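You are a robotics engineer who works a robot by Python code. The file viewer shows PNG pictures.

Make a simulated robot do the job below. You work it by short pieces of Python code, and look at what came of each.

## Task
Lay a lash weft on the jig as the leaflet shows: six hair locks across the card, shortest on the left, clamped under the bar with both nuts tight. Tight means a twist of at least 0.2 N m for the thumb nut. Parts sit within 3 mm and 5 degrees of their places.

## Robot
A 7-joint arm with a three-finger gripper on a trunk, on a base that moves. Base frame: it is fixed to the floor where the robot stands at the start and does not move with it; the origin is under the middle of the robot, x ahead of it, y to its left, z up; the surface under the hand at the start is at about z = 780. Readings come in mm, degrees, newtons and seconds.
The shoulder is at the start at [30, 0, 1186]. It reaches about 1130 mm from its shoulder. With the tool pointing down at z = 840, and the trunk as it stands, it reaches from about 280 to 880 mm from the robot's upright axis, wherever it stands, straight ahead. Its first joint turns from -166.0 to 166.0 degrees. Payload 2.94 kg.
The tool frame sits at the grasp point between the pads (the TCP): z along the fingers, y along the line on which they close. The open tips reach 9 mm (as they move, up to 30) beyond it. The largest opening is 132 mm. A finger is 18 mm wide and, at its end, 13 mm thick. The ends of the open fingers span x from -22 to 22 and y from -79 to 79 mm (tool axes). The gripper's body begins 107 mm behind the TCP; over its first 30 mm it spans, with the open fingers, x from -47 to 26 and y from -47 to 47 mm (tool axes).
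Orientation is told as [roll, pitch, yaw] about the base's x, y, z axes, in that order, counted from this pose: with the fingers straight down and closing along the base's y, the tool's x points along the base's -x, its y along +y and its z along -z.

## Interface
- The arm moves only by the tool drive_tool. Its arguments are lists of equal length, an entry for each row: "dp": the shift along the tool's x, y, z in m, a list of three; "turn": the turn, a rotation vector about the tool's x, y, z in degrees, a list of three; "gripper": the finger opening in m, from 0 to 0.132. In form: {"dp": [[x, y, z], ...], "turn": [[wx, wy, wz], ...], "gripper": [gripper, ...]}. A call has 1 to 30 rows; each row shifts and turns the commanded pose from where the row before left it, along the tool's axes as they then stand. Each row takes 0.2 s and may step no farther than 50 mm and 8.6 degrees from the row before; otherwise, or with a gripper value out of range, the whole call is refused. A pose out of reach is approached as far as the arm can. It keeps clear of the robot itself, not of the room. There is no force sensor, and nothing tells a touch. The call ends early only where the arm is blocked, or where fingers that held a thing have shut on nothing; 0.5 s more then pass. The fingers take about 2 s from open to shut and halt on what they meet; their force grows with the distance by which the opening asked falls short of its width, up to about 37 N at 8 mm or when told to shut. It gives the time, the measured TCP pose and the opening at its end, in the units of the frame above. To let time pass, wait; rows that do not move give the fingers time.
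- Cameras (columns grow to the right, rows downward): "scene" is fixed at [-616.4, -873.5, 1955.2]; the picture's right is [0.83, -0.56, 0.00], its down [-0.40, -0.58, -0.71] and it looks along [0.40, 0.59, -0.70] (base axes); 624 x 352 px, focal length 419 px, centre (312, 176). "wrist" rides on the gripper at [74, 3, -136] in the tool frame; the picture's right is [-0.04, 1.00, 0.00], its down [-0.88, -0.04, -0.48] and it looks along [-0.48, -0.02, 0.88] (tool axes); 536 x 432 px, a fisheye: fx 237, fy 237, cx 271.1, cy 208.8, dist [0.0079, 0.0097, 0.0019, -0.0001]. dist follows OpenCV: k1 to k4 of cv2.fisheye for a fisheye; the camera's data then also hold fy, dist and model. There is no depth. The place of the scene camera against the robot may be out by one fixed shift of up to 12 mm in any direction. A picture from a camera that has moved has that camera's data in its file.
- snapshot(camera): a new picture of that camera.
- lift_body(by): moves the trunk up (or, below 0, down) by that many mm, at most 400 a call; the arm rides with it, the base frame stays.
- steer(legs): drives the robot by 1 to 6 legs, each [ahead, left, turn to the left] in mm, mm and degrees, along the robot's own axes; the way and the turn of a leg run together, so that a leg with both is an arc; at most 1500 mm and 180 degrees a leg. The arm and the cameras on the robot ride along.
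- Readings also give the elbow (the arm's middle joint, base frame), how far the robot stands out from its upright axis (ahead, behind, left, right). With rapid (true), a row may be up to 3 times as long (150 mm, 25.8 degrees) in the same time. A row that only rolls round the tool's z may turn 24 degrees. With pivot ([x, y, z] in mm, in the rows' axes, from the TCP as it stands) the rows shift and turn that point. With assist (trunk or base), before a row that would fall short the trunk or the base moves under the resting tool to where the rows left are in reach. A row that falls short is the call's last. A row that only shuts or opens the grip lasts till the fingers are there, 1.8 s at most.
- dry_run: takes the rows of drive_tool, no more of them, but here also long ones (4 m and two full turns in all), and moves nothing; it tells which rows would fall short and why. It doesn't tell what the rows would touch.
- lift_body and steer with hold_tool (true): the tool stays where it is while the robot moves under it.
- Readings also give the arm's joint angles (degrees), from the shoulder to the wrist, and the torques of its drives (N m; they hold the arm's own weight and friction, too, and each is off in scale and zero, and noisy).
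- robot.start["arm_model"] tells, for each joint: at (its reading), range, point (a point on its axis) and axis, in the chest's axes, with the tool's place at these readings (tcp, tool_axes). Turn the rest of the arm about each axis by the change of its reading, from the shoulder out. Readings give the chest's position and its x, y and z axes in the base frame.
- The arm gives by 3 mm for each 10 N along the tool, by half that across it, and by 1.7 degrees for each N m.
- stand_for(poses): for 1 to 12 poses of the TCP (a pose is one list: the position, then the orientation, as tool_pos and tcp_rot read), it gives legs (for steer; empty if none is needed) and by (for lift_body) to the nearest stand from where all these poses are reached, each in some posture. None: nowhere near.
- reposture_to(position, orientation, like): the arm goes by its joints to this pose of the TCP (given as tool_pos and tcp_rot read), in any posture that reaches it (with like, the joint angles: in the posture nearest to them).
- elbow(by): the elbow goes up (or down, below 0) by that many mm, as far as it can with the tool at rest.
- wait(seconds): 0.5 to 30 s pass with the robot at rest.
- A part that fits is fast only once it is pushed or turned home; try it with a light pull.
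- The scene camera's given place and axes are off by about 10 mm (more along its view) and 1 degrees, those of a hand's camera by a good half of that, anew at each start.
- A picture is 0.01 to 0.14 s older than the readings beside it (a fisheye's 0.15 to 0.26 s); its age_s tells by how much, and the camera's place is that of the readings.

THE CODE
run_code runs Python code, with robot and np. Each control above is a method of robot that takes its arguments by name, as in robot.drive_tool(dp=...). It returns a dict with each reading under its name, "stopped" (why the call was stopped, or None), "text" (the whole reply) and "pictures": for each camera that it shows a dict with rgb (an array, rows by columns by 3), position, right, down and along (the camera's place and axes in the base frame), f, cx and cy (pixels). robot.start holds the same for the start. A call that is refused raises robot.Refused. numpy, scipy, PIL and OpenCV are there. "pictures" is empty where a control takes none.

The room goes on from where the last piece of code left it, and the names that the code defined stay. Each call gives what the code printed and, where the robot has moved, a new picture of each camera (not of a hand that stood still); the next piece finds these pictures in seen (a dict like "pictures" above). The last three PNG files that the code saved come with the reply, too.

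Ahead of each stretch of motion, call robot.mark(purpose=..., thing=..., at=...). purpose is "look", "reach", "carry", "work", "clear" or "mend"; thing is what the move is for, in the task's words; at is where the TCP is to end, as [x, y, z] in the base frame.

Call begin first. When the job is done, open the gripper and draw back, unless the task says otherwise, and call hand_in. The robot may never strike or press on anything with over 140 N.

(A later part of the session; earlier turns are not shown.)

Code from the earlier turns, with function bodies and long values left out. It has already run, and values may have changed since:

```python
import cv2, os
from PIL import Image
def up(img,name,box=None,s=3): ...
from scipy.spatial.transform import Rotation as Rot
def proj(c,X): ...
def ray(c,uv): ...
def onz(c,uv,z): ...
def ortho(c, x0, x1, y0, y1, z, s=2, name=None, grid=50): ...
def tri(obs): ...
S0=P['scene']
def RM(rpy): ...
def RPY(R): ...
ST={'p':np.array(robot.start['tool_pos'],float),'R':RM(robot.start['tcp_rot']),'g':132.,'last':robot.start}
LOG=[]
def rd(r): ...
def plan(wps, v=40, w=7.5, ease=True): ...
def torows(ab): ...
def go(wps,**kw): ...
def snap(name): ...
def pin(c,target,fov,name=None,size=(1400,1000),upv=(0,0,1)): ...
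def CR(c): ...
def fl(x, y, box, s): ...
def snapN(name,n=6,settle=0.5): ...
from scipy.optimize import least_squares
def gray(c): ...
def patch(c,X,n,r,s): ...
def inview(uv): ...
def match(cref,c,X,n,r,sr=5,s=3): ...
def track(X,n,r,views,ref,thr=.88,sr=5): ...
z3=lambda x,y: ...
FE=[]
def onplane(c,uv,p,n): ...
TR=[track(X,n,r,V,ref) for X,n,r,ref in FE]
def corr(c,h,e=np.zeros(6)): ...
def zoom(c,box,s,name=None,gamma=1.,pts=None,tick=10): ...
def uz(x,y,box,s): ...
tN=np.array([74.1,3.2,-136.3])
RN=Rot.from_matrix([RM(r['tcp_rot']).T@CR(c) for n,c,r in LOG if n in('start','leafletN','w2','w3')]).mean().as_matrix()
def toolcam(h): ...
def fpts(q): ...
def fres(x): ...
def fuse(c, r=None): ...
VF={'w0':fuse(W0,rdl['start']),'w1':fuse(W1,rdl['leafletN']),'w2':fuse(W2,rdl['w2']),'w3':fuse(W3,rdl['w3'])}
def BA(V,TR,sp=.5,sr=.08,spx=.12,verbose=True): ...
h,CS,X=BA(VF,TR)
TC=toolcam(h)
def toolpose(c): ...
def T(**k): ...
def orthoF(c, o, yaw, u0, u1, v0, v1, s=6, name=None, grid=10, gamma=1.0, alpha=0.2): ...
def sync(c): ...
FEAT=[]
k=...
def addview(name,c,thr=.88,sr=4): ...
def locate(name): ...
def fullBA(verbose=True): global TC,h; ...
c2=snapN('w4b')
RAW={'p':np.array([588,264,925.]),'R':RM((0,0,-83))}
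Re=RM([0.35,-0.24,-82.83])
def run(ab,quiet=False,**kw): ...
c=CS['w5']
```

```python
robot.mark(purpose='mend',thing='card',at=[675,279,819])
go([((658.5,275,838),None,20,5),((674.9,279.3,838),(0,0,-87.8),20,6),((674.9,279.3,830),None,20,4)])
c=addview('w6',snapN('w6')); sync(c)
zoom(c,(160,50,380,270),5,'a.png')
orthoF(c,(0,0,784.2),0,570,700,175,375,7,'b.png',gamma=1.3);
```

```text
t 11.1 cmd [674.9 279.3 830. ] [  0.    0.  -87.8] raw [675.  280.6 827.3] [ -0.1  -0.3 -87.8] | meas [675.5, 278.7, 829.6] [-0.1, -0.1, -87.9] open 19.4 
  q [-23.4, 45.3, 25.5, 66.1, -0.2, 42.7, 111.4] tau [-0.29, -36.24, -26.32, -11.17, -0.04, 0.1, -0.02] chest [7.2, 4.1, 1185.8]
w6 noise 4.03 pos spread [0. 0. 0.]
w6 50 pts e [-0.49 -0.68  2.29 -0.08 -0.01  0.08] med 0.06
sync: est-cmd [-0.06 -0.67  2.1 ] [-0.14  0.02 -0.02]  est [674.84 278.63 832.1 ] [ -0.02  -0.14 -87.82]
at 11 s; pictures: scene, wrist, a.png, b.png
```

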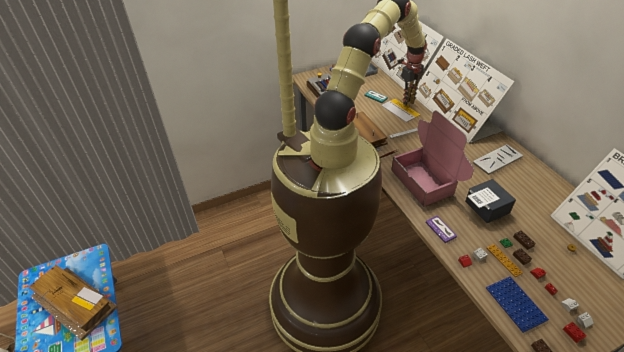

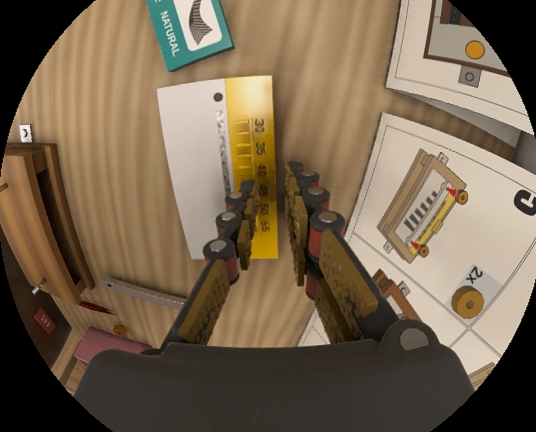

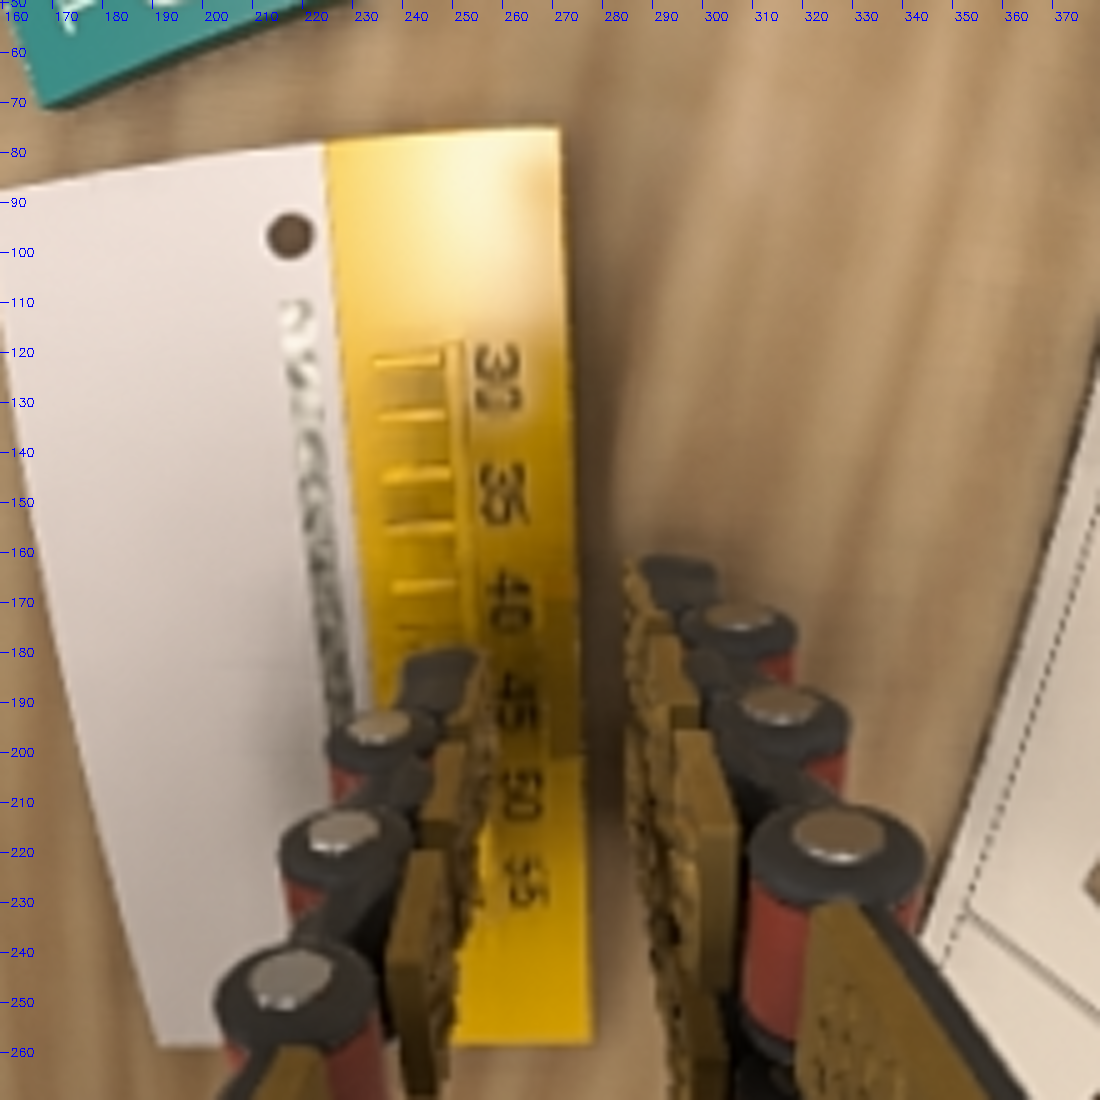

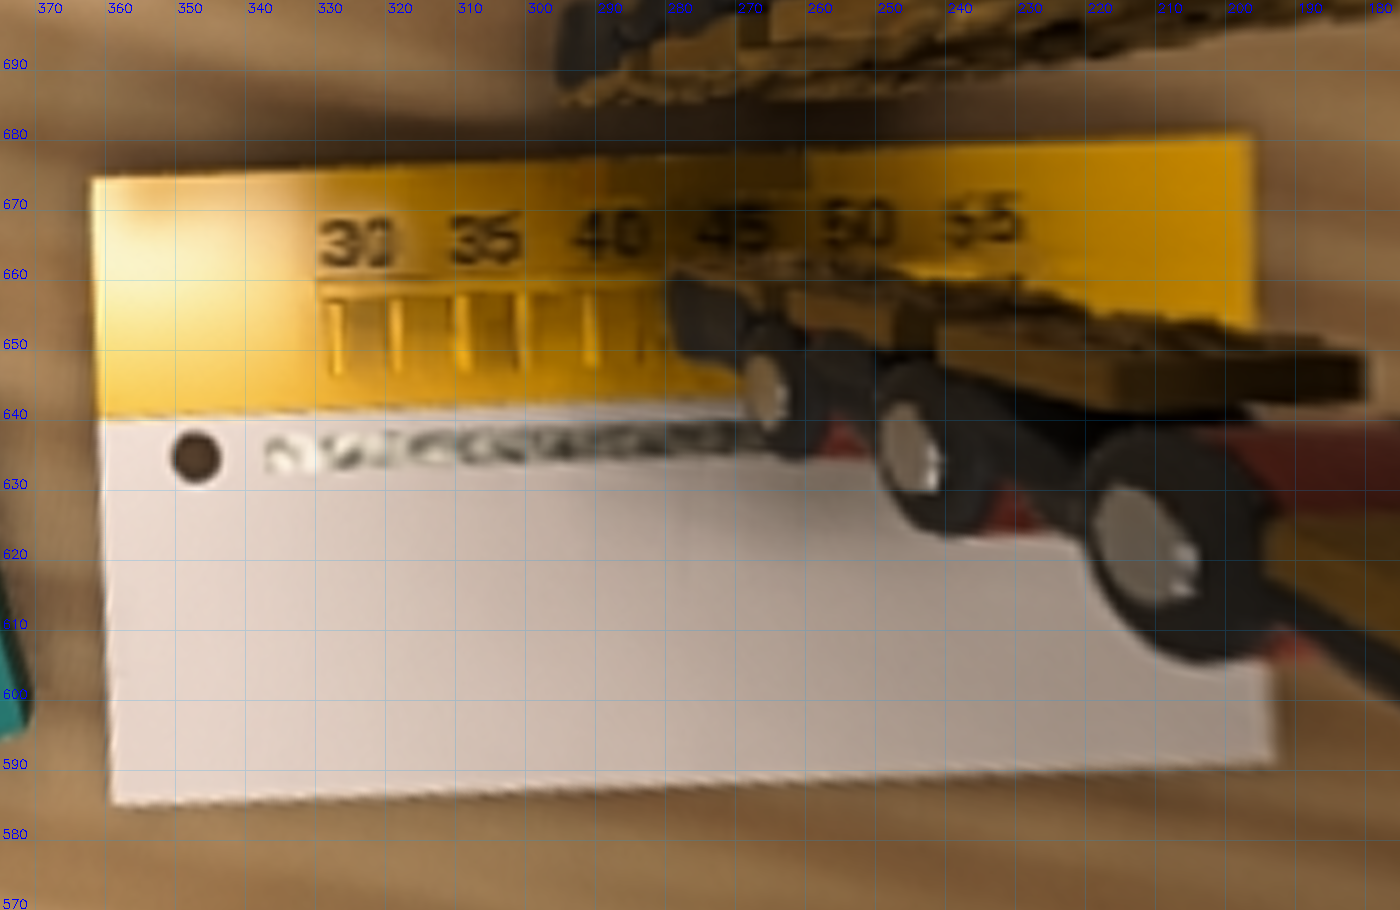

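```python
c2=snapN('w6b'); print(np.abs(c2['rgbf']-CS['w6']['rgbf']).mean(),c2['position'],LOG[-2][1]['position'],c2['age_s'])
c=addview('w6b',c2); print(toolpose(c)[0])
cs_=dict(seen['wrist']); cs_['rd']=c2['rd']; c=addview('tmp',cs_); print(toolpose(c)[0])
def drop(n):
    VF.pop(n,None);CS.pop(n,None)
    for f in FEAT: f['obs'].pop(n,None)
drop('tmp')
for n,c,r in LOG: print(n,(c['position']-CR(c)@RN.T@tN).round(1),r['tool_pos'],r['time'])
```

```text
w6b noise 3.1 pos spread [0. 0. 0.]
3.573825029942878 [675.3 354.5 966.1] [675.3 354.5 966.1] 0.179
w6b 49 pts e [-0.46 -0.54  2.22 -0.11 -0.03  0.03] med 0.1
[674.8615937  278.71811168 832.05501031]
tmp 49 pts e [-0.46 -0.51  2.21 -0.11 -0.04  0.02] med 0.13
[674.86184388 278.74907725 832.05234575]
start [ 488.7  -93.9 1087.9] [490.4, -94.6, 1086.9] 0.0
leaflet [ 586.4  139.2 1052.1] [587.1, 139.9, 1051.6] 2.0
leafletN [ 586.4  139.2 1052.1] [587.1, 139.9, 1051.6] 2.0
w2 [586.4 201.4 993.2] [586.5, 201.2, 993.2] 4.5
w3 [587.  263.4 929.4] [586.0, 263.7, 928.9] 6.3
w3b [587.  263.4 929.4] [586.0, 263.7, 928.9] 6.3
w4 [590.3 259.6 837.4] [590.0, 261.6, 838.0] 7.8
w4b [590.3 259.6 837.4] [590.0, 261.6, 838.0] 7.8
w5 [658.4 274.6 833.2] [658.5, 275.0, 832.8] 9.6
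w6 [674.9 280.3 829.8] [675.5, 278.7, 829.6] 11.1
w6b [674.9 280.3 829.8] [675.5, 278.7, 829.6] 11.1
at 11 s; pictures: none, as the robot has not moved
```

```python
drop('w6');drop('w6b')
def go(wps,rest=2,**kw):
    pk={k:kw.pop(k) for k in('v','w') if k in kw}
    ab=plan(wps,**pk); return run(ab+[ab[-1]]*rest,**kw)
def snapN(name,n=4):
    cs=[robot.snapshot(camera='wrist') for i in range(n)]
    c=dict(cs[-1]['pictures']['wrist']); ims=np.array([x['pictures']['wrist']['rgb'] for x in cs],float)
    c['rgb']=np.round(ims.mean(0)).astype(np.uint8); c['rgbf']=ims.mean(0)
    c['cmd']=(RAW['p'].copy(),RAW['R'].copy()); c['name']=name; c['rd']=rd(ST['last'])
    LOG.append((name,c,c['rd'])); return c
def look(name):
    c=addview(name,snapN(name)); sync(c); return c
ST['p']=np.array([674.9,278.9,829.9])
robot.mark(purpose='reach',thing='card',at=[675,279,818.5])
go([((675,279.3,818.5),(0,0,-87.8),20,5),((675,279.3,818.5),None,20),((675,279.3,818.5),None,0)])
c=look('w7')
zoom(c,(130,40,380,280),5,'a.png',.8)
orthoF(c,(0,0,784.2),0,570,700,175,375,7,'b.png',gamma=1.3);
```

```text
t 13.6 cmd [675.  279.3 818.5] [  0.    0.  -87.8] raw [675.1 281.  815.9] [ -0.1  -0.1 -87.8] | meas [674.0, 281.6, 817.3] [-0.2, -0.2, -87.9] open 5.9 
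  q [-23.6, 46.4, 25.8, 65.6, -0.2, 42.0, 111.6] tau [-0.28, -35.77, -26.39, -11.18, -0.15, 0.09, 0.03] chest [7.1, 4.1, 1185.8]
w7 44 pts e [-1.02 -0.98  1.57 -0.03 -0.03  0.05] med 0.05
sync: est-cmd [-1.63  0.78 -0.01] [-0.24  0.1  -0.06]  est [673.37 280.08 818.49] [ -0.11  -0.23 -87.86]
at 14 s; pictures: scene, wrist, a.png, b.png
```

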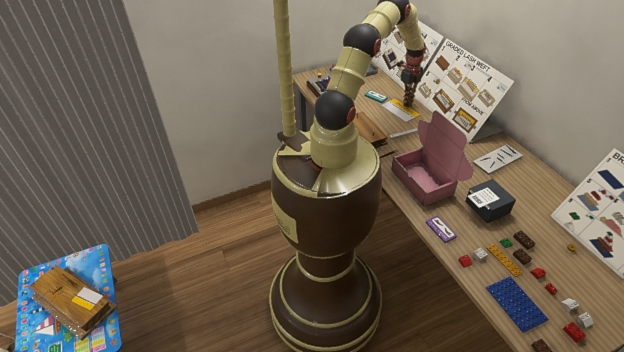

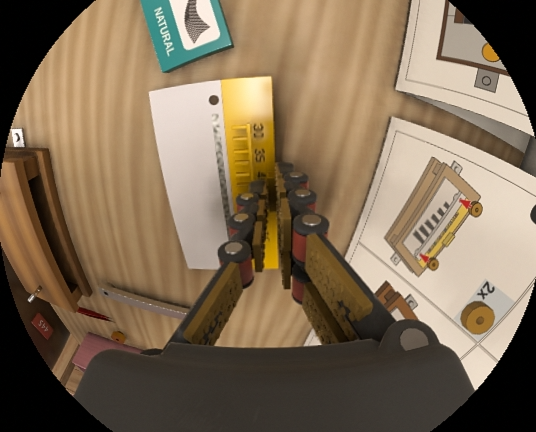

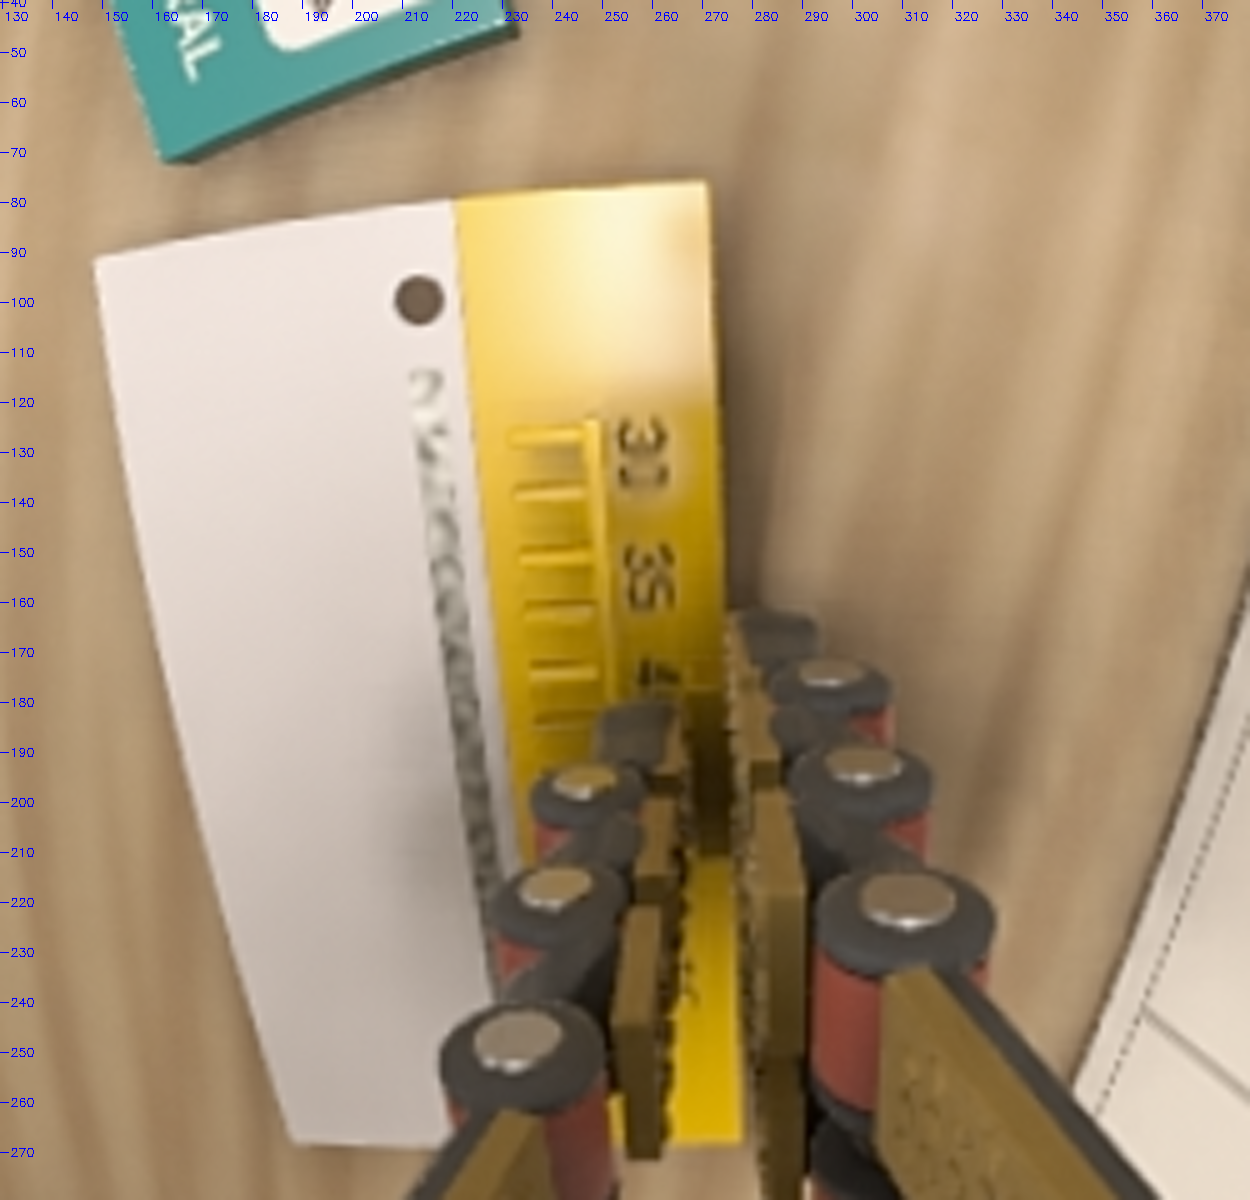

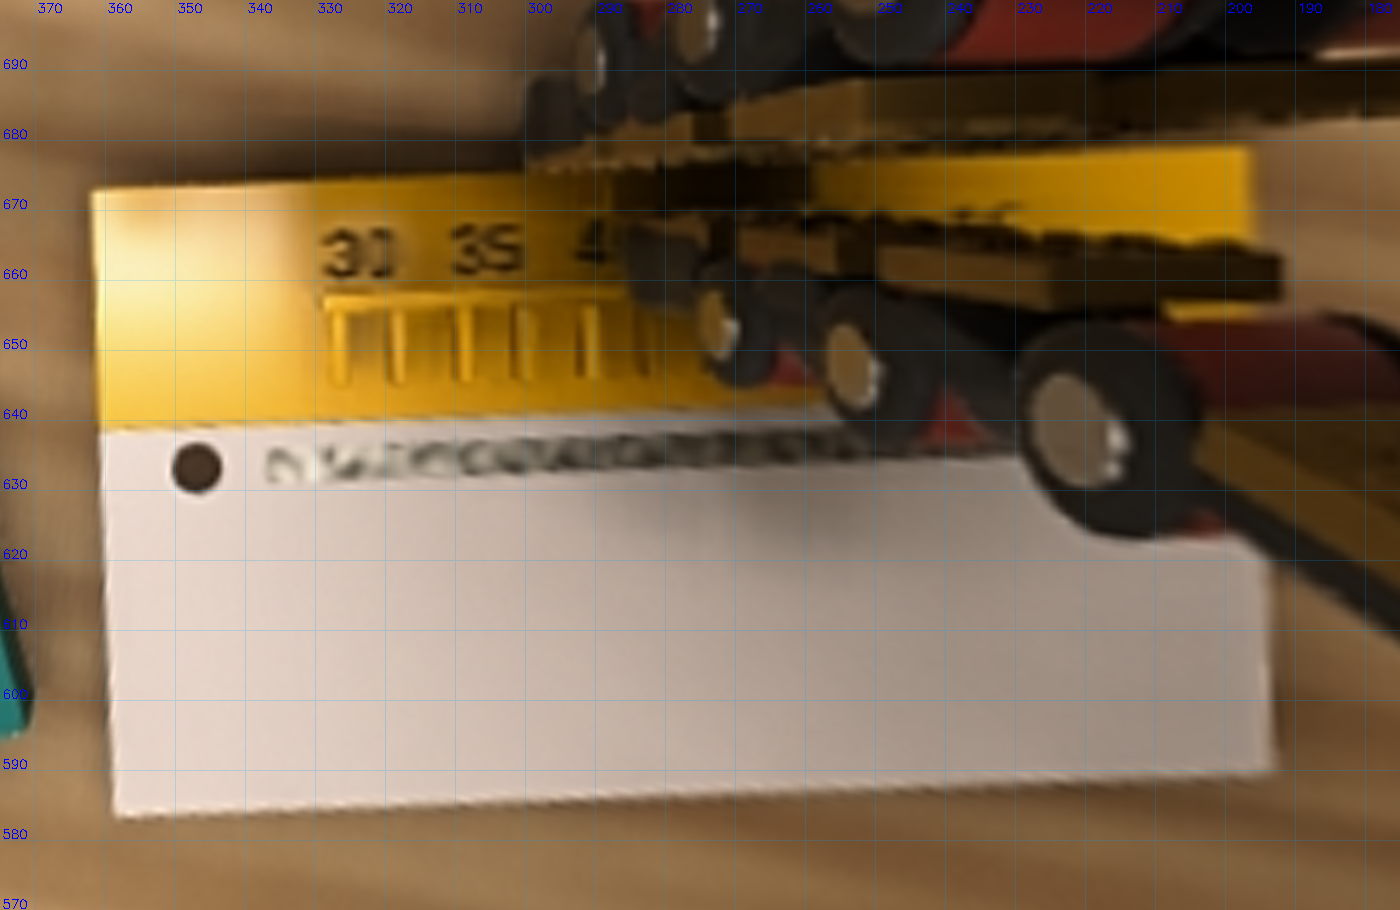

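```python
robot.mark(purpose='carry',thing='card',at=[416,230,860])
go([((672,280,835),None,0,9),((640,274,895),(0,0,-89),0,25),((470,240,915),(0,0,-97),0,36),((416,229.7,905),(0,0,-98.7),0,20)],rest=3)
c=look('w8')
zoom(c,(0,0,536,350),3,'a.png',tick=50);
```

```text
t 16.9 cmd [416.  229.7 905. ] [  0.    0.  -98.7] raw [417.7 230.1 902.1] [  0.    0.1 -98.6] | meas [416.5, 229.9, 903.6] [-0.1, 0.3, -98.6] open 5.9 
  q [-30.5, 8.4, 39.0, 106.7, 0.5, 25.4, 128.6] tau [-1.0, -21.21, -21.33, -7.79, -0.09, 0.09, 0.06] chest [3.9, 3.3, 1184.5]
w8 48 pts e [-0.03 -0.71  0.67 -0.11 -0.07 -0.08] med 0.03
sync: est-cmd [ 0.64 -1.24 -0.38] [ 0.21 -0.08  0.02]  est [416.64 228.46 904.62] [  0.04   0.22 -98.68]
at 17 s; pictures: scene, wrist, a.png
```

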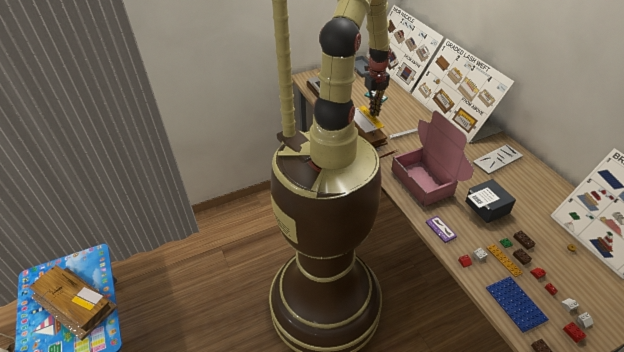

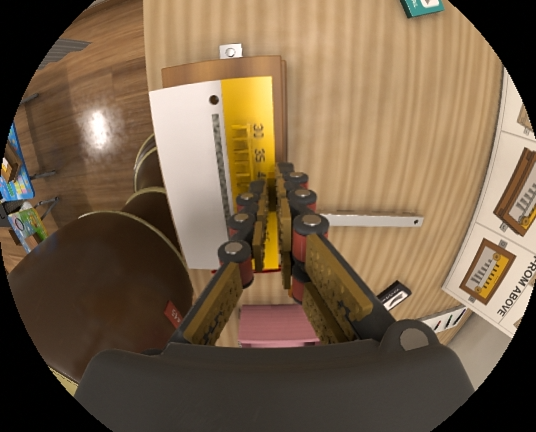

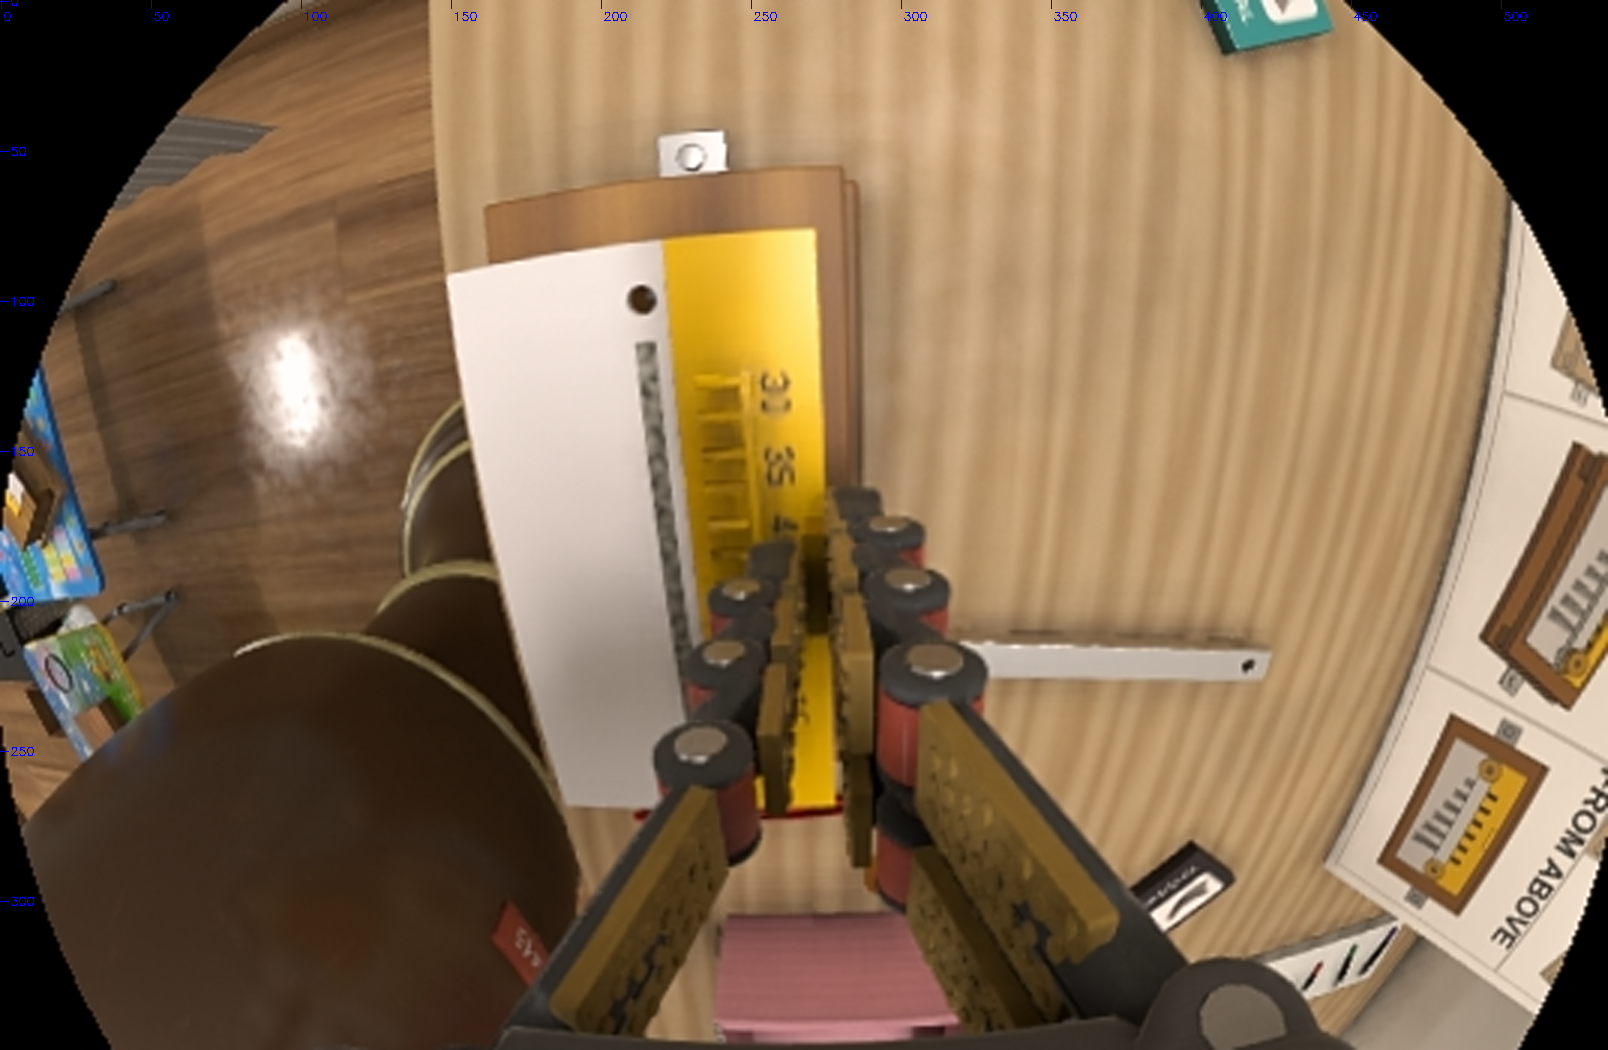

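```python
def addfeat(ref,uv,z,r,n=(0,0,1),thr=.85,views=None,sr=3):
    vs={k:CS[k] for k in (views or CS)}
    t=track(onz(CS[ref],np.array(uv,float),z),n,r,vs,ref,thr,sr)
    if t: FEAT.append(dict(X=t[0],n=n,r=r,obs=t[1],live=True)); print(t[0].round(1),list(t[1]),np.abs([proj(CS[k],t[0])-u for k,u in t[1].items()]).max().round(2))
    else: print('none')
fullBA()
jigO=np.array([378.4,233.6,823.5]); jigYaw=-8.7
ims=[orthoF(CS[k],jigO,jigYaw,-75,65,-125,125,3.2,None) for k in('w0','w2','w3','w4','w5','w8')]
Image.fromarray(np.vstack([np.hstack(ims[i:i+2]) for i in(0,2,4)])).save('a.png')
def sideview(c,X,z0,z1,w=10,s=10):
    d=np.array(X[:2])-c['position'][:2]; d/=np.linalg.norm(d); l=np.array([d[1],-d[0],0])
    a=(np.arange(int(2*w*s))+.5)/s-w; zz=z1-(np.arange(int((z1-z0)*s))+.5)/s
    Z,A=np.meshgrid(zz,a,indexing='ij'); Pp=np.array([X[0],X[1],0])+A[...,None]*l+Z[...,None]*np.array([0,0,1.])
    uv=proj(c,Pp).astype(np.float32)
    return cv2.remap(np.asarray(c.get('rgbf',c['rgb']),np.float32),uv[...,0],uv[...,1],cv2.INTER_CUBIC),a,zz,l
rows=[]
SL=np.array([389,302.3]);SR=np.array([367.8,165.1])
for S in(SL,SR):
    row=[]
    for k in('w0','w2','w3','w4','w5','w7'):
        im,a,zz,l=sideview(CS[k],S,815,860,12); im=np.clip(im*1.3,0,255).astype(np.uint8); im[::4,120]=(0,255,255)
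        for z in(820,830,840,850): im[(860-z)*10,:30]=(0,0,255)
        cv2.putText(im,k,(5,20),0,.6,(0,0,255),1); row.append(im)
    rows.append(np.hstack(row))
Image.fromarray(np.vstack(rows)).save('b.png')
```

```text
cost 252.2 med res 0.026 h [-0.34  0.55  4.37 -0.03 -0.04 -0.25] +- [0.18 0.21 0.4  0.05 0.06 0.06]
  w0 112 [-0.29 -1.02 -0.01  0.1  -0.05 -0.07]
  w1 182 [-0.4   1.24 -0.38 -0.15  0.09  0.05]
  w2 152 [ 0.39  0.26 -0.85  0.07 -0.    0.02]
  w3 124 [ 1.66  0.53 -0.56 -0.04  0.   -0.01]
  w4 49 [-0.51 -0.19  0.55 -0.02 -0.03 -0.05]
  w5 56 [ 0.02  0.45 -0.46  0.04  0.06  0.06]
  w7 44 [-0.71 -0.73  1.16  0.03 -0.02  0.09]
  w8 48 [-0.17 -0.54  0.55 -0.07 -0.03 -0.05]
at 17 s; pictures: a.png, b.png
```

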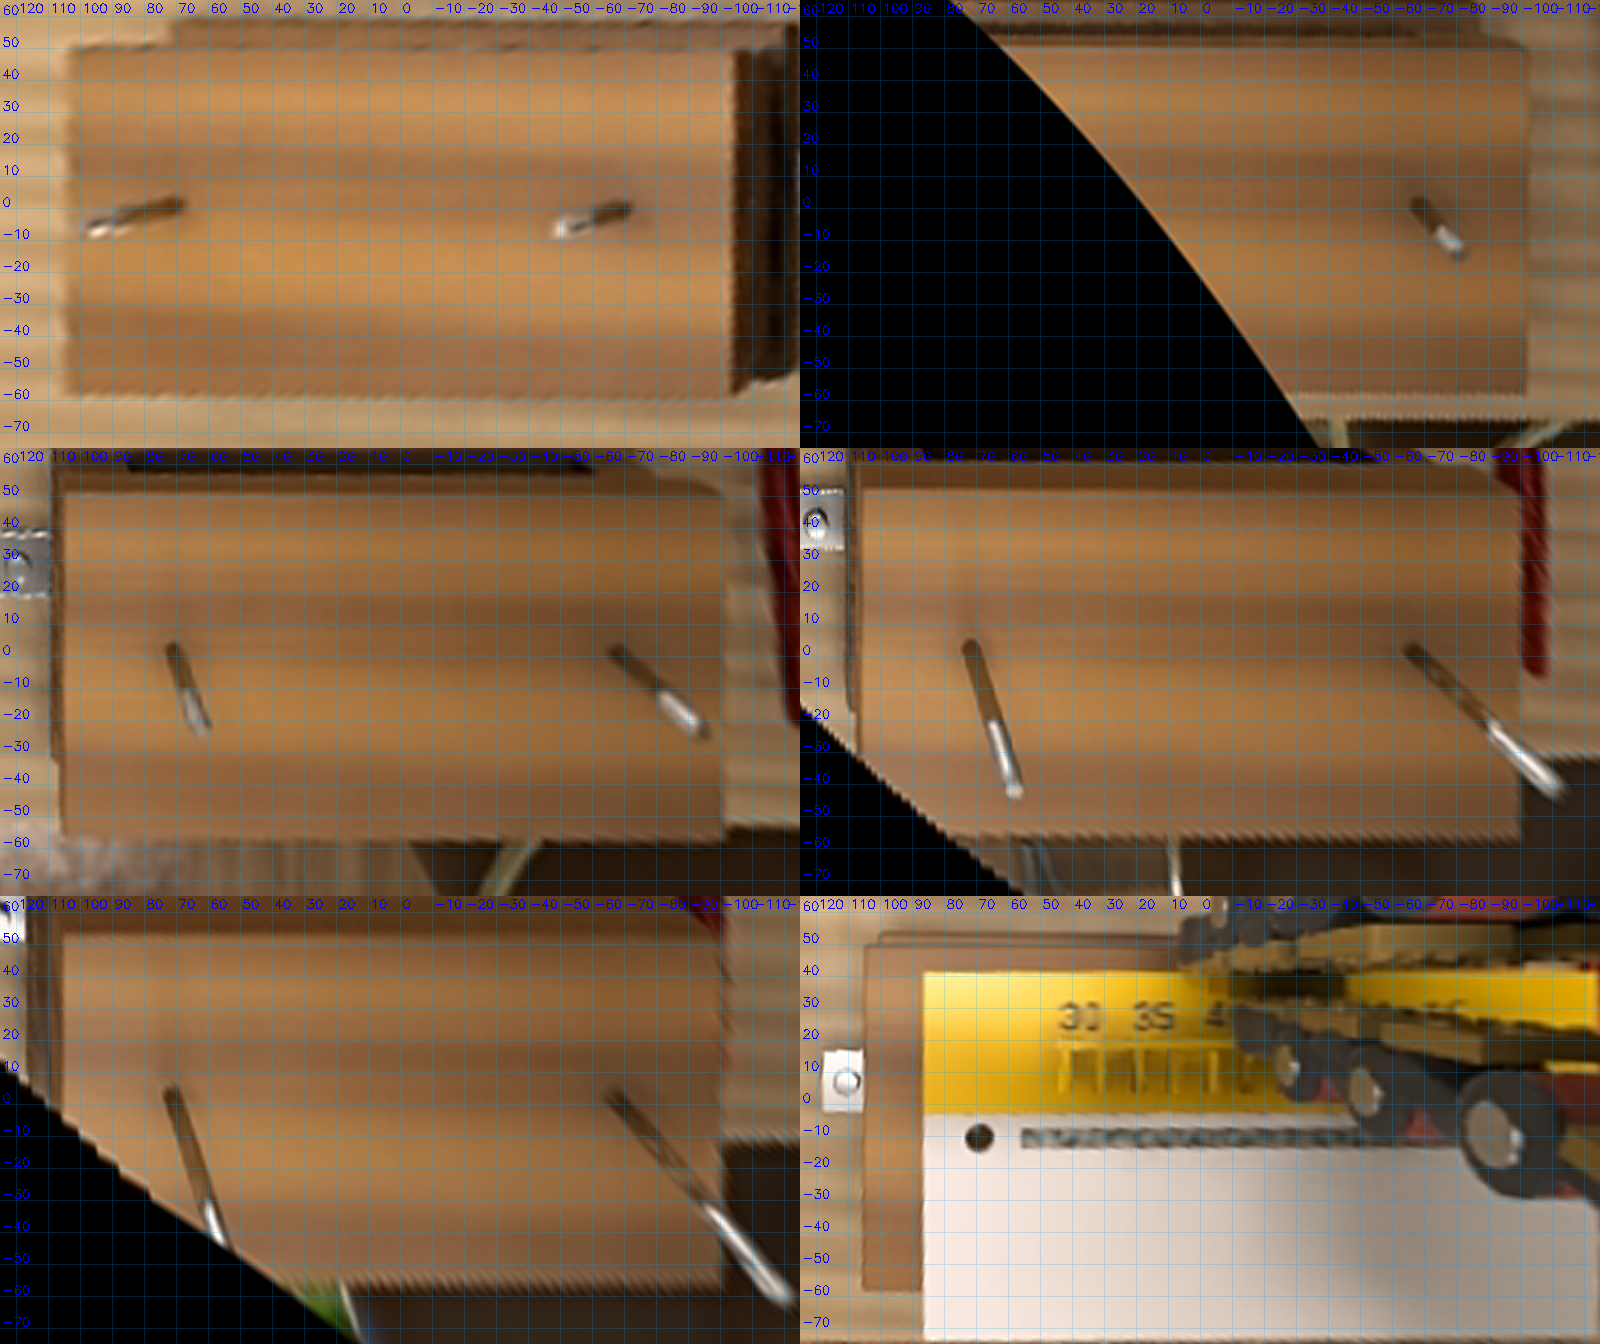

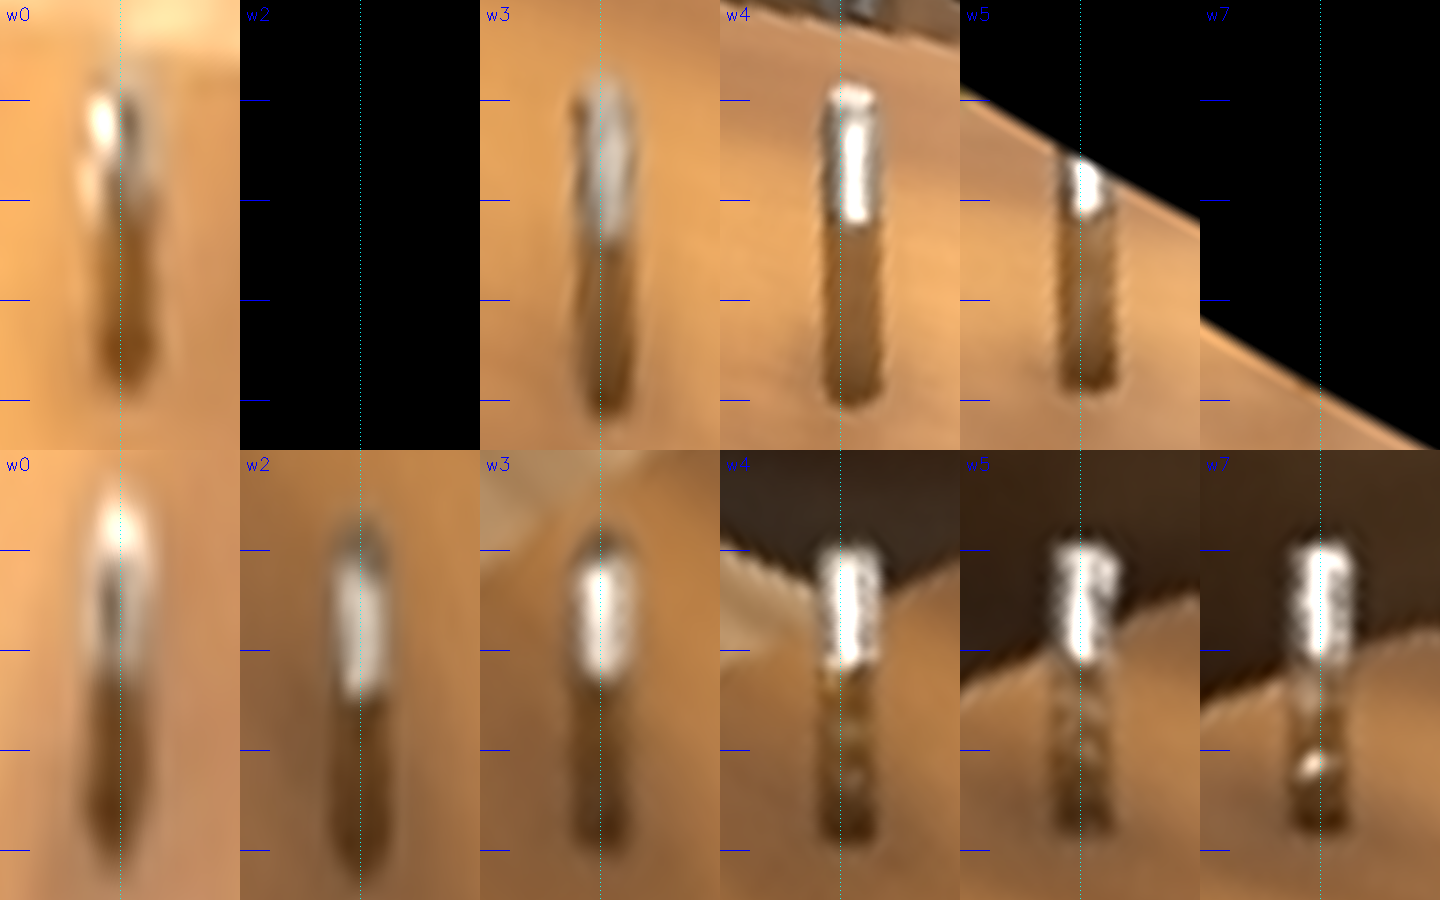

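```python
from scipy.ndimage import map_coordinates, gaussian_filter1d
def edgepts(c,A,B,w=2.5,n=None,ch=None):
    A=np.array(A,float);B=np.array(B,float); n=n or int(np.linalg.norm(proj(c,A)-proj(c,B)))+2
    t=np.linspace(0,1,n); Pp=A+(B-A)*t[:,None]; uv=proj(c,Pp); tg=proj(c,Pp+(B-A)*1e-3)-uv; tg/=np.linalg.norm(tg,axis=1)[:,None]
    nn=np.stack([-tg[:,1],tg[:,0]],1); s=np.arange(-w-1,w+1.001,.05); q=uv[:,None]+s[None,:,None]*nn[:,None]
    img=np.asarray(c.get('rgbf',c['rgb']),float)
    pr=np.stack([map_coordinates(img[...,k],[q[...,1],q[...,0]],order=3,mode='nearest') for k in range(3)],-1)
    g=gaussian_filter1d(pr,8,axis=1,order=1); g=np.linalg.norm(g,axis=2) if ch is None else np.abs(g@np.array(ch,float))
    g[:,np.abs(s)>w]=0; i=g.argmax(1)
    return q[np.arange(n),i]
def frame(o,yaw):
    R=Rot.from_euler('z',yaw,degrees=True).as_matrix(); o=np.array(o,float)
    return (lambda u,v,w=0:o+R@np.array([u,v,w],float)),(lambda X:(np.asarray(X)-o)@R)
def edgeF(c,o,yaw,a,b,w=2.5,ch=None,pr=True):
    F,Fi=frame(o,yaw); L=Fi(onz(c,edgepts(c,F(*a),F(*b),w,ch=ch),o[2]))
    ax=1 if a[0]==b[0] else 0; t=L[:,ax]; y=L[:,1-ax]; tm=t.mean()
    s=least_squares(lambda p:p[0]+p[1]*(t-tm)-y,[np.median(y),0],loss='cauchy',f_scale=.2)
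    ang=np.degrees(s.x[1])*(-1 if ax==1 else 1)
    if pr: print('  edge',a,b,'off %.2f at %.0f yaw %.2f mad %.2f'%(s.x[0],tm,yaw+ang,np.median(np.abs(s.fun))))
    return s.x[0],yaw+ang
jigO=np.array([378.6,234.3,822.3]); jigYaw=-8.9
for k,es in dict(w0=[((-59,100),(-59,-100)),((-55,104),(45,104)),((-55,-104),(45,-104))],w3=[((-59,100),(-59,-100)),((50,100),(50,-100)),((-50,-103),(45,-103))],w4=[((-59,70),(-59,-100)),((50,100),(50,-100))],w8=[((-56,104),(-5,104)),((19,104),(47,104)),((-56,104),(47,104))]).items():
    print(k)
    for a,b in es: edgeF(CS[k],jigO,jigYaw,a,b)
print('card on table')
for k,o in(('w5',(637.15,277.9,784)),('w7',(635.7,277.9,784))):
    print(k)
    for a,b in[((-49.3,80),(-49.3,-60)),((40.7,80),(40.7,30)),((-46,83),(38,83)),((25,-83),(35,-83))]: edgeF(CS[k],o,2.2,a,b)
def blob(c,uv,r,dark=True):
    g=gray(c); uv=np.array(uv,float)
    for it in range(3):
        th=np.linspace(0,2*np.pi,48,endpoint=False); d=np.stack([np.cos(th),np.sin(th)],1); s=np.arange(r*.5,r*1.5,.05)
        q=uv+s[None,:,None]*d[:,None]; pr=gaussian_filter1d(map_coordinates(g,[q[...,1],q[...,0]],order=3),6,axis=1,order=1)
        pts=q[np.arange(48),(pr if dark else -pr).argmax(1)]; e=cv2.fitEllipse(pts.astype(np.float32)); uv=np.array(e[0])
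    return uv,e[1],pts
for k in('w7','w8'): print(blob(CS[k],(213,99.5),4.8)[:2])
u,_,pts=blob(CS['w7'],(213,99.5),4.8); q=onz(CS['w7'],pts,784); print(q.mean(0),np.linalg.norm(q-q.mean(0),axis=1).mean()*2)
```

```text
w0
  edge (-59, 100) (-59, -100) off -59.92 at 0 yaw -9.16 mad 0.17
  edge (-55, 104) (45, 104) off 104.81 at -5 yaw -9.40 mad 0.34
  edge (-55, -104) (45, -104) off -104.24 at -5 yaw -9.18 mad 0.12
w3
  edge (-59, 100) (-59, -100) off -58.95 at -0 yaw -8.98 mad 0.26
  edge (50, 100) (50, -100) off 49.94 at 0 yaw -8.97 mad 0.10
  edge (-50, -103) (45, -103) off -103.74 at -3 yaw -9.22 mad 0.39
w4
  edge (-59, 70) (-59, -100) off -58.82 at -15 yaw -9.08 mad 0.32
  edge (50, 100) (50, -100) off 50.40 at 0 yaw -9.07 mad 0.10
w8
  edge (-56, 104) (-5, 104) off 104.51 at -31 yaw -10.70 mad 0.24
  edge (19, 104) (47, 104) off 104.97 at 33 yaw -8.97 mad 0.12
  edge (-56, 104) (47, 104) off 104.92 at -5 yaw -8.94 mad 0.20
card on table
w5
  edge (-49.3, 80) (-49.3, -60) off -48.91 at 10 yaw 2.07 mad 0.09
  edge (40.7, 80) (40.7, 30) off 40.82 at 55 yaw 2.47 mad 0.04
  edge (-46, 83) (38, 83) off 83.28 at -4 yaw 1.96 mad 0.08
  edge (25, -83) (35, -83) off -82.10 at 30 yaw 4.78 mad 0.06
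w7
  edge (-49.3, 80) (-49.3, -60) off -48.84 at 10 yaw 2.15 mad 0.07
  edge (40.7, 80) (40.7, 30) off 40.76 at 55 yaw 2.59 mad 0.09
  edge (-46, 83) (38, 83) off 83.07 at -4 yaw 2.03 mad 0.06
  edge (25, -83) (35, -83) off -82.03 at 30 yaw 5.08 mad 0.09
(array([213.42765808,  99.55433655]), (9.880073547363281, 10.010656356811523))
(array([213.53964233,  99.44652557]), (9.33061695098877, 9.864936828613281))
[633.47863888 347.31440206 784.        ] 7.087408735947473
at 17 s; pictures: none, as the robot has not moved
```

```python
SL=np.array([389.6,303.2]);SR=np.array([367.7,165.4]); jigYaw=-9.03; jigO=np.r_[(SL+SR)/2,822.3]
p7,R7=toolpose(CS['w7']); holeT=R7.T@(q.mean(0)-p7); RcT=R7.T@Rot.from_euler('z',2.08,degrees=True).as_matrix()
print(holeT)
p8,R8=toolpose(CS['w8']); hw=p8+R8@holeT; cy=Rot.from_matrix(R8@RcT).as_euler('xyz',degrees=True); print(hw,cy)
o=hw-(R8@RcT)@[0,69.5,0]
for a,b in[((-49.3,80),(-49.3,-60)),((40.7,80),(40.7,30)),((-46,83),(38,83))]: edgeF(CS['w8'],o,cy[2],a,b)
Rt=Rot.from_euler('z',jigYaw,degrees=True).as_matrix()@RcT.T
def cardTCP(z): return np.r_[SL,z]-Rt@holeT
sync(CS['w8']); print(cardTCP(854.5),RPY(Rt))
go([(cardTCP(854.5),Rt,0,6)],rest=3)
c=look('w9')
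def circ(o,r,n=36):
    t=np.linspace(0,2*np.pi,n,endpoint=False); return np.array(o,float)+r*np.stack([np.cos(t),np.sin(t),0*t],1)
print('hole',ST['p']+ST['R']@holeT)
Image.fromarray(np.hstack([zoom(c,(198,85,228,115),24,None,.6,tick=5),zoom(c,(198,85,228,115),24,None,.6,proj(c,circ(np.r_[SL,850.3],3)),tick=5)])).save('a.png')
```

```text
[ 68.44672192 -37.59020052  33.87588863]
[389.61342697 302.18860336 870.89018486] [ 0.43118412 -0.1201558  -8.75491003]
  edge (-49.3, 80) (-49.3, -60) off -49.73 at 10 yaw -8.76 mad 0.17
  edge (40.7, 80) (40.7, 30) off 40.43 at 55 yaw -8.28 mad 0.13
  edge (-46, 83) (38, 83) off 83.20 at -4 yaw -8.71 mad 0.07
sync: est-cmd [-0.19  0.25 -0.16] [0.04 0.04 0.02]  est [416.45 228.71 904.46] [  0.     0.26 -98.66]
[416.19311731 229.83791494 888.50534273] [ -0.11909631  -0.17396249 -98.93162208]
t 18.2 cmd [416.2 229.8 888.5] [ -0.1  -0.2 -98.9] raw [417.5 231.1 886.2] [ -0.1  -0.3 -98.9] | meas [416.9, 230.4, 889.5] [-0.2, -0.3, -99.1] open 5.9 
  q [-30.8, 10.2, 39.7, 105.6, -0.2, 24.6, 130.1] tau [-0.41, -20.91, -21.49, -7.92, 0.0, 0.29, 0.0] chest [3.6, 3.2, 1184.5]
w9 38 pts e [ 0.02 -0.53  0.22 -0.04 -0.03 -0.07] med 0.03
sync: est-cmd [0.33 0.5  1.03] [-0.13  0.09 -0.17]  est [416.52 230.34 889.54] [ -0.19  -0.31 -99.1 ]
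hole [390.09152419 303.70329439 855.41148459]
at 18 s; pictures: scene, wrist, a.png
```

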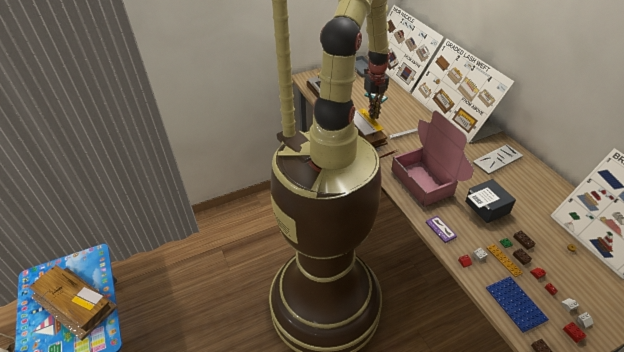

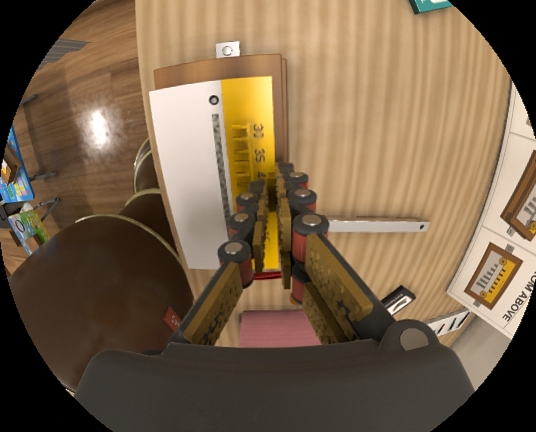

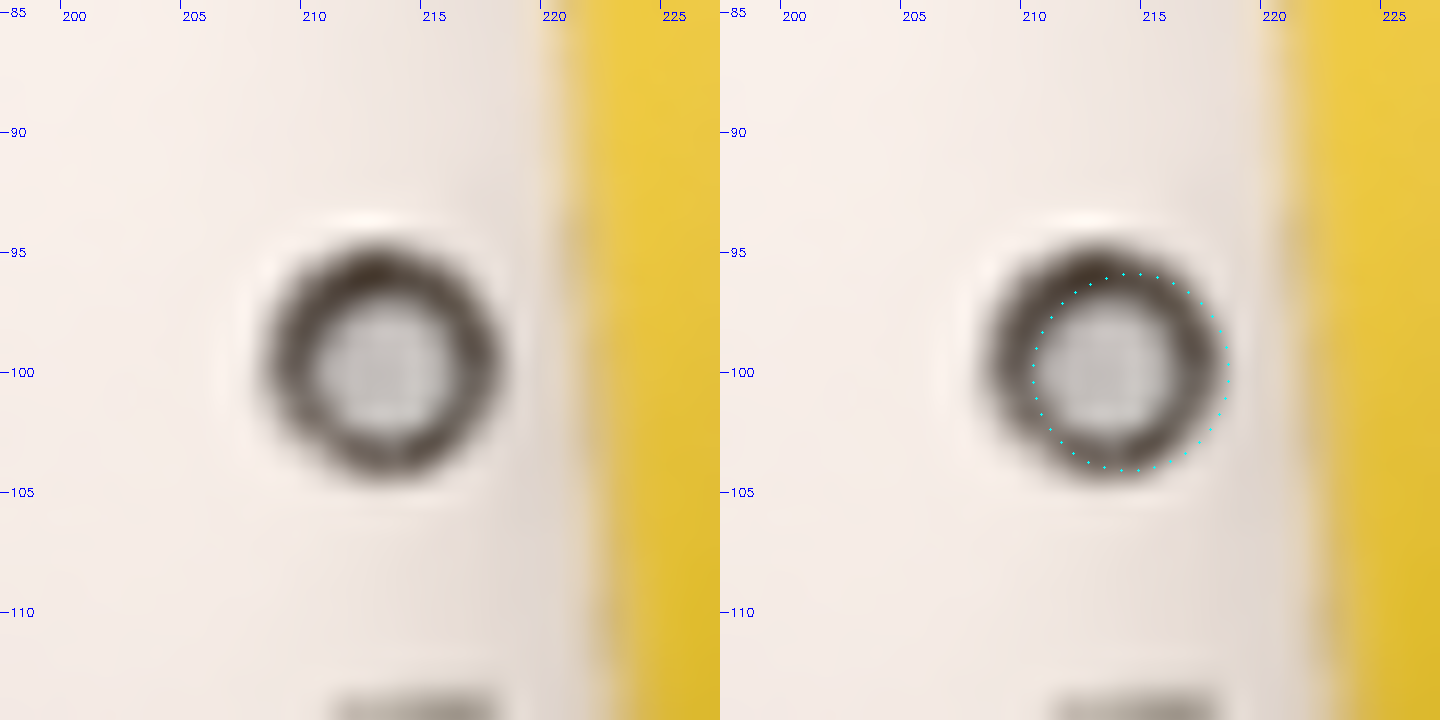

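```python
SL=onz(c,np.array([213.4,99.7]),850.3)[:2]; print(SL)
jigYaw=-8.97; Rt=Rot.from_euler('z',jigYaw,degrees=True).as_matrix()@RcT.T
go([(cardTCP(854),Rt,0,1.2),(cardTCP(845),Rt,0,2)],rest=2)
c=look('w10'); print('hole',ST['p']+ST['R']@holeT)
a=zoom(c,(135,40,315,290),4,None,.8); b=zoom(CS['w9'],(135,40,315,290),4,None,.8)
Image.fromarray(np.hstack([a,np.clip(128+2*(a.astype(int)-b),0,255).astype(np.uint8)])).save('a.png')
def scn(name,box=(340,90,420,170),s=12):
    ims=[robot.snapshot(camera='scene')['pictures']['scene']['rgb'] for i in range(4)]; d=dict(S0); d['rgbf']=np.mean(ims,0); zoom(d,box,s,name); return d
scn('b.png');
```

```text
[388.79623019 303.6767877 ]
t 20.1 cmd [415.5 230.3 879. ] [ -0.1  -0.2 -98.9] raw [416.4 231.1 875.6] [ -0.   -0.2 -98.7] | meas [416.3, 230.8, 877.6] [0.1, 0.3, -98.8] open 5.9 
  q [-30.7, 10.9, 40.5, 105.4, 0.9, 22.6, 128.6] tau [-1.51, -19.37, -19.69, -6.22, -0.09, 0.6, -0.05] chest [3.7, 2.9, 1184.5]
w10 35 pts e [ 0.09 -0.66 -0.03  0.05  0.02 -0.09] med 0.05
sync: est-cmd [ 0.05 -0.08 -1.11] [ 0.56 -0.18  0.04]  est [415.51 230.26 877.9 ] [ -0.03   0.41 -98.83]
hole [388.89749183 303.90345873 844.52877367]
at 20 s; pictures: scene, wrist, a.png, b.png
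```

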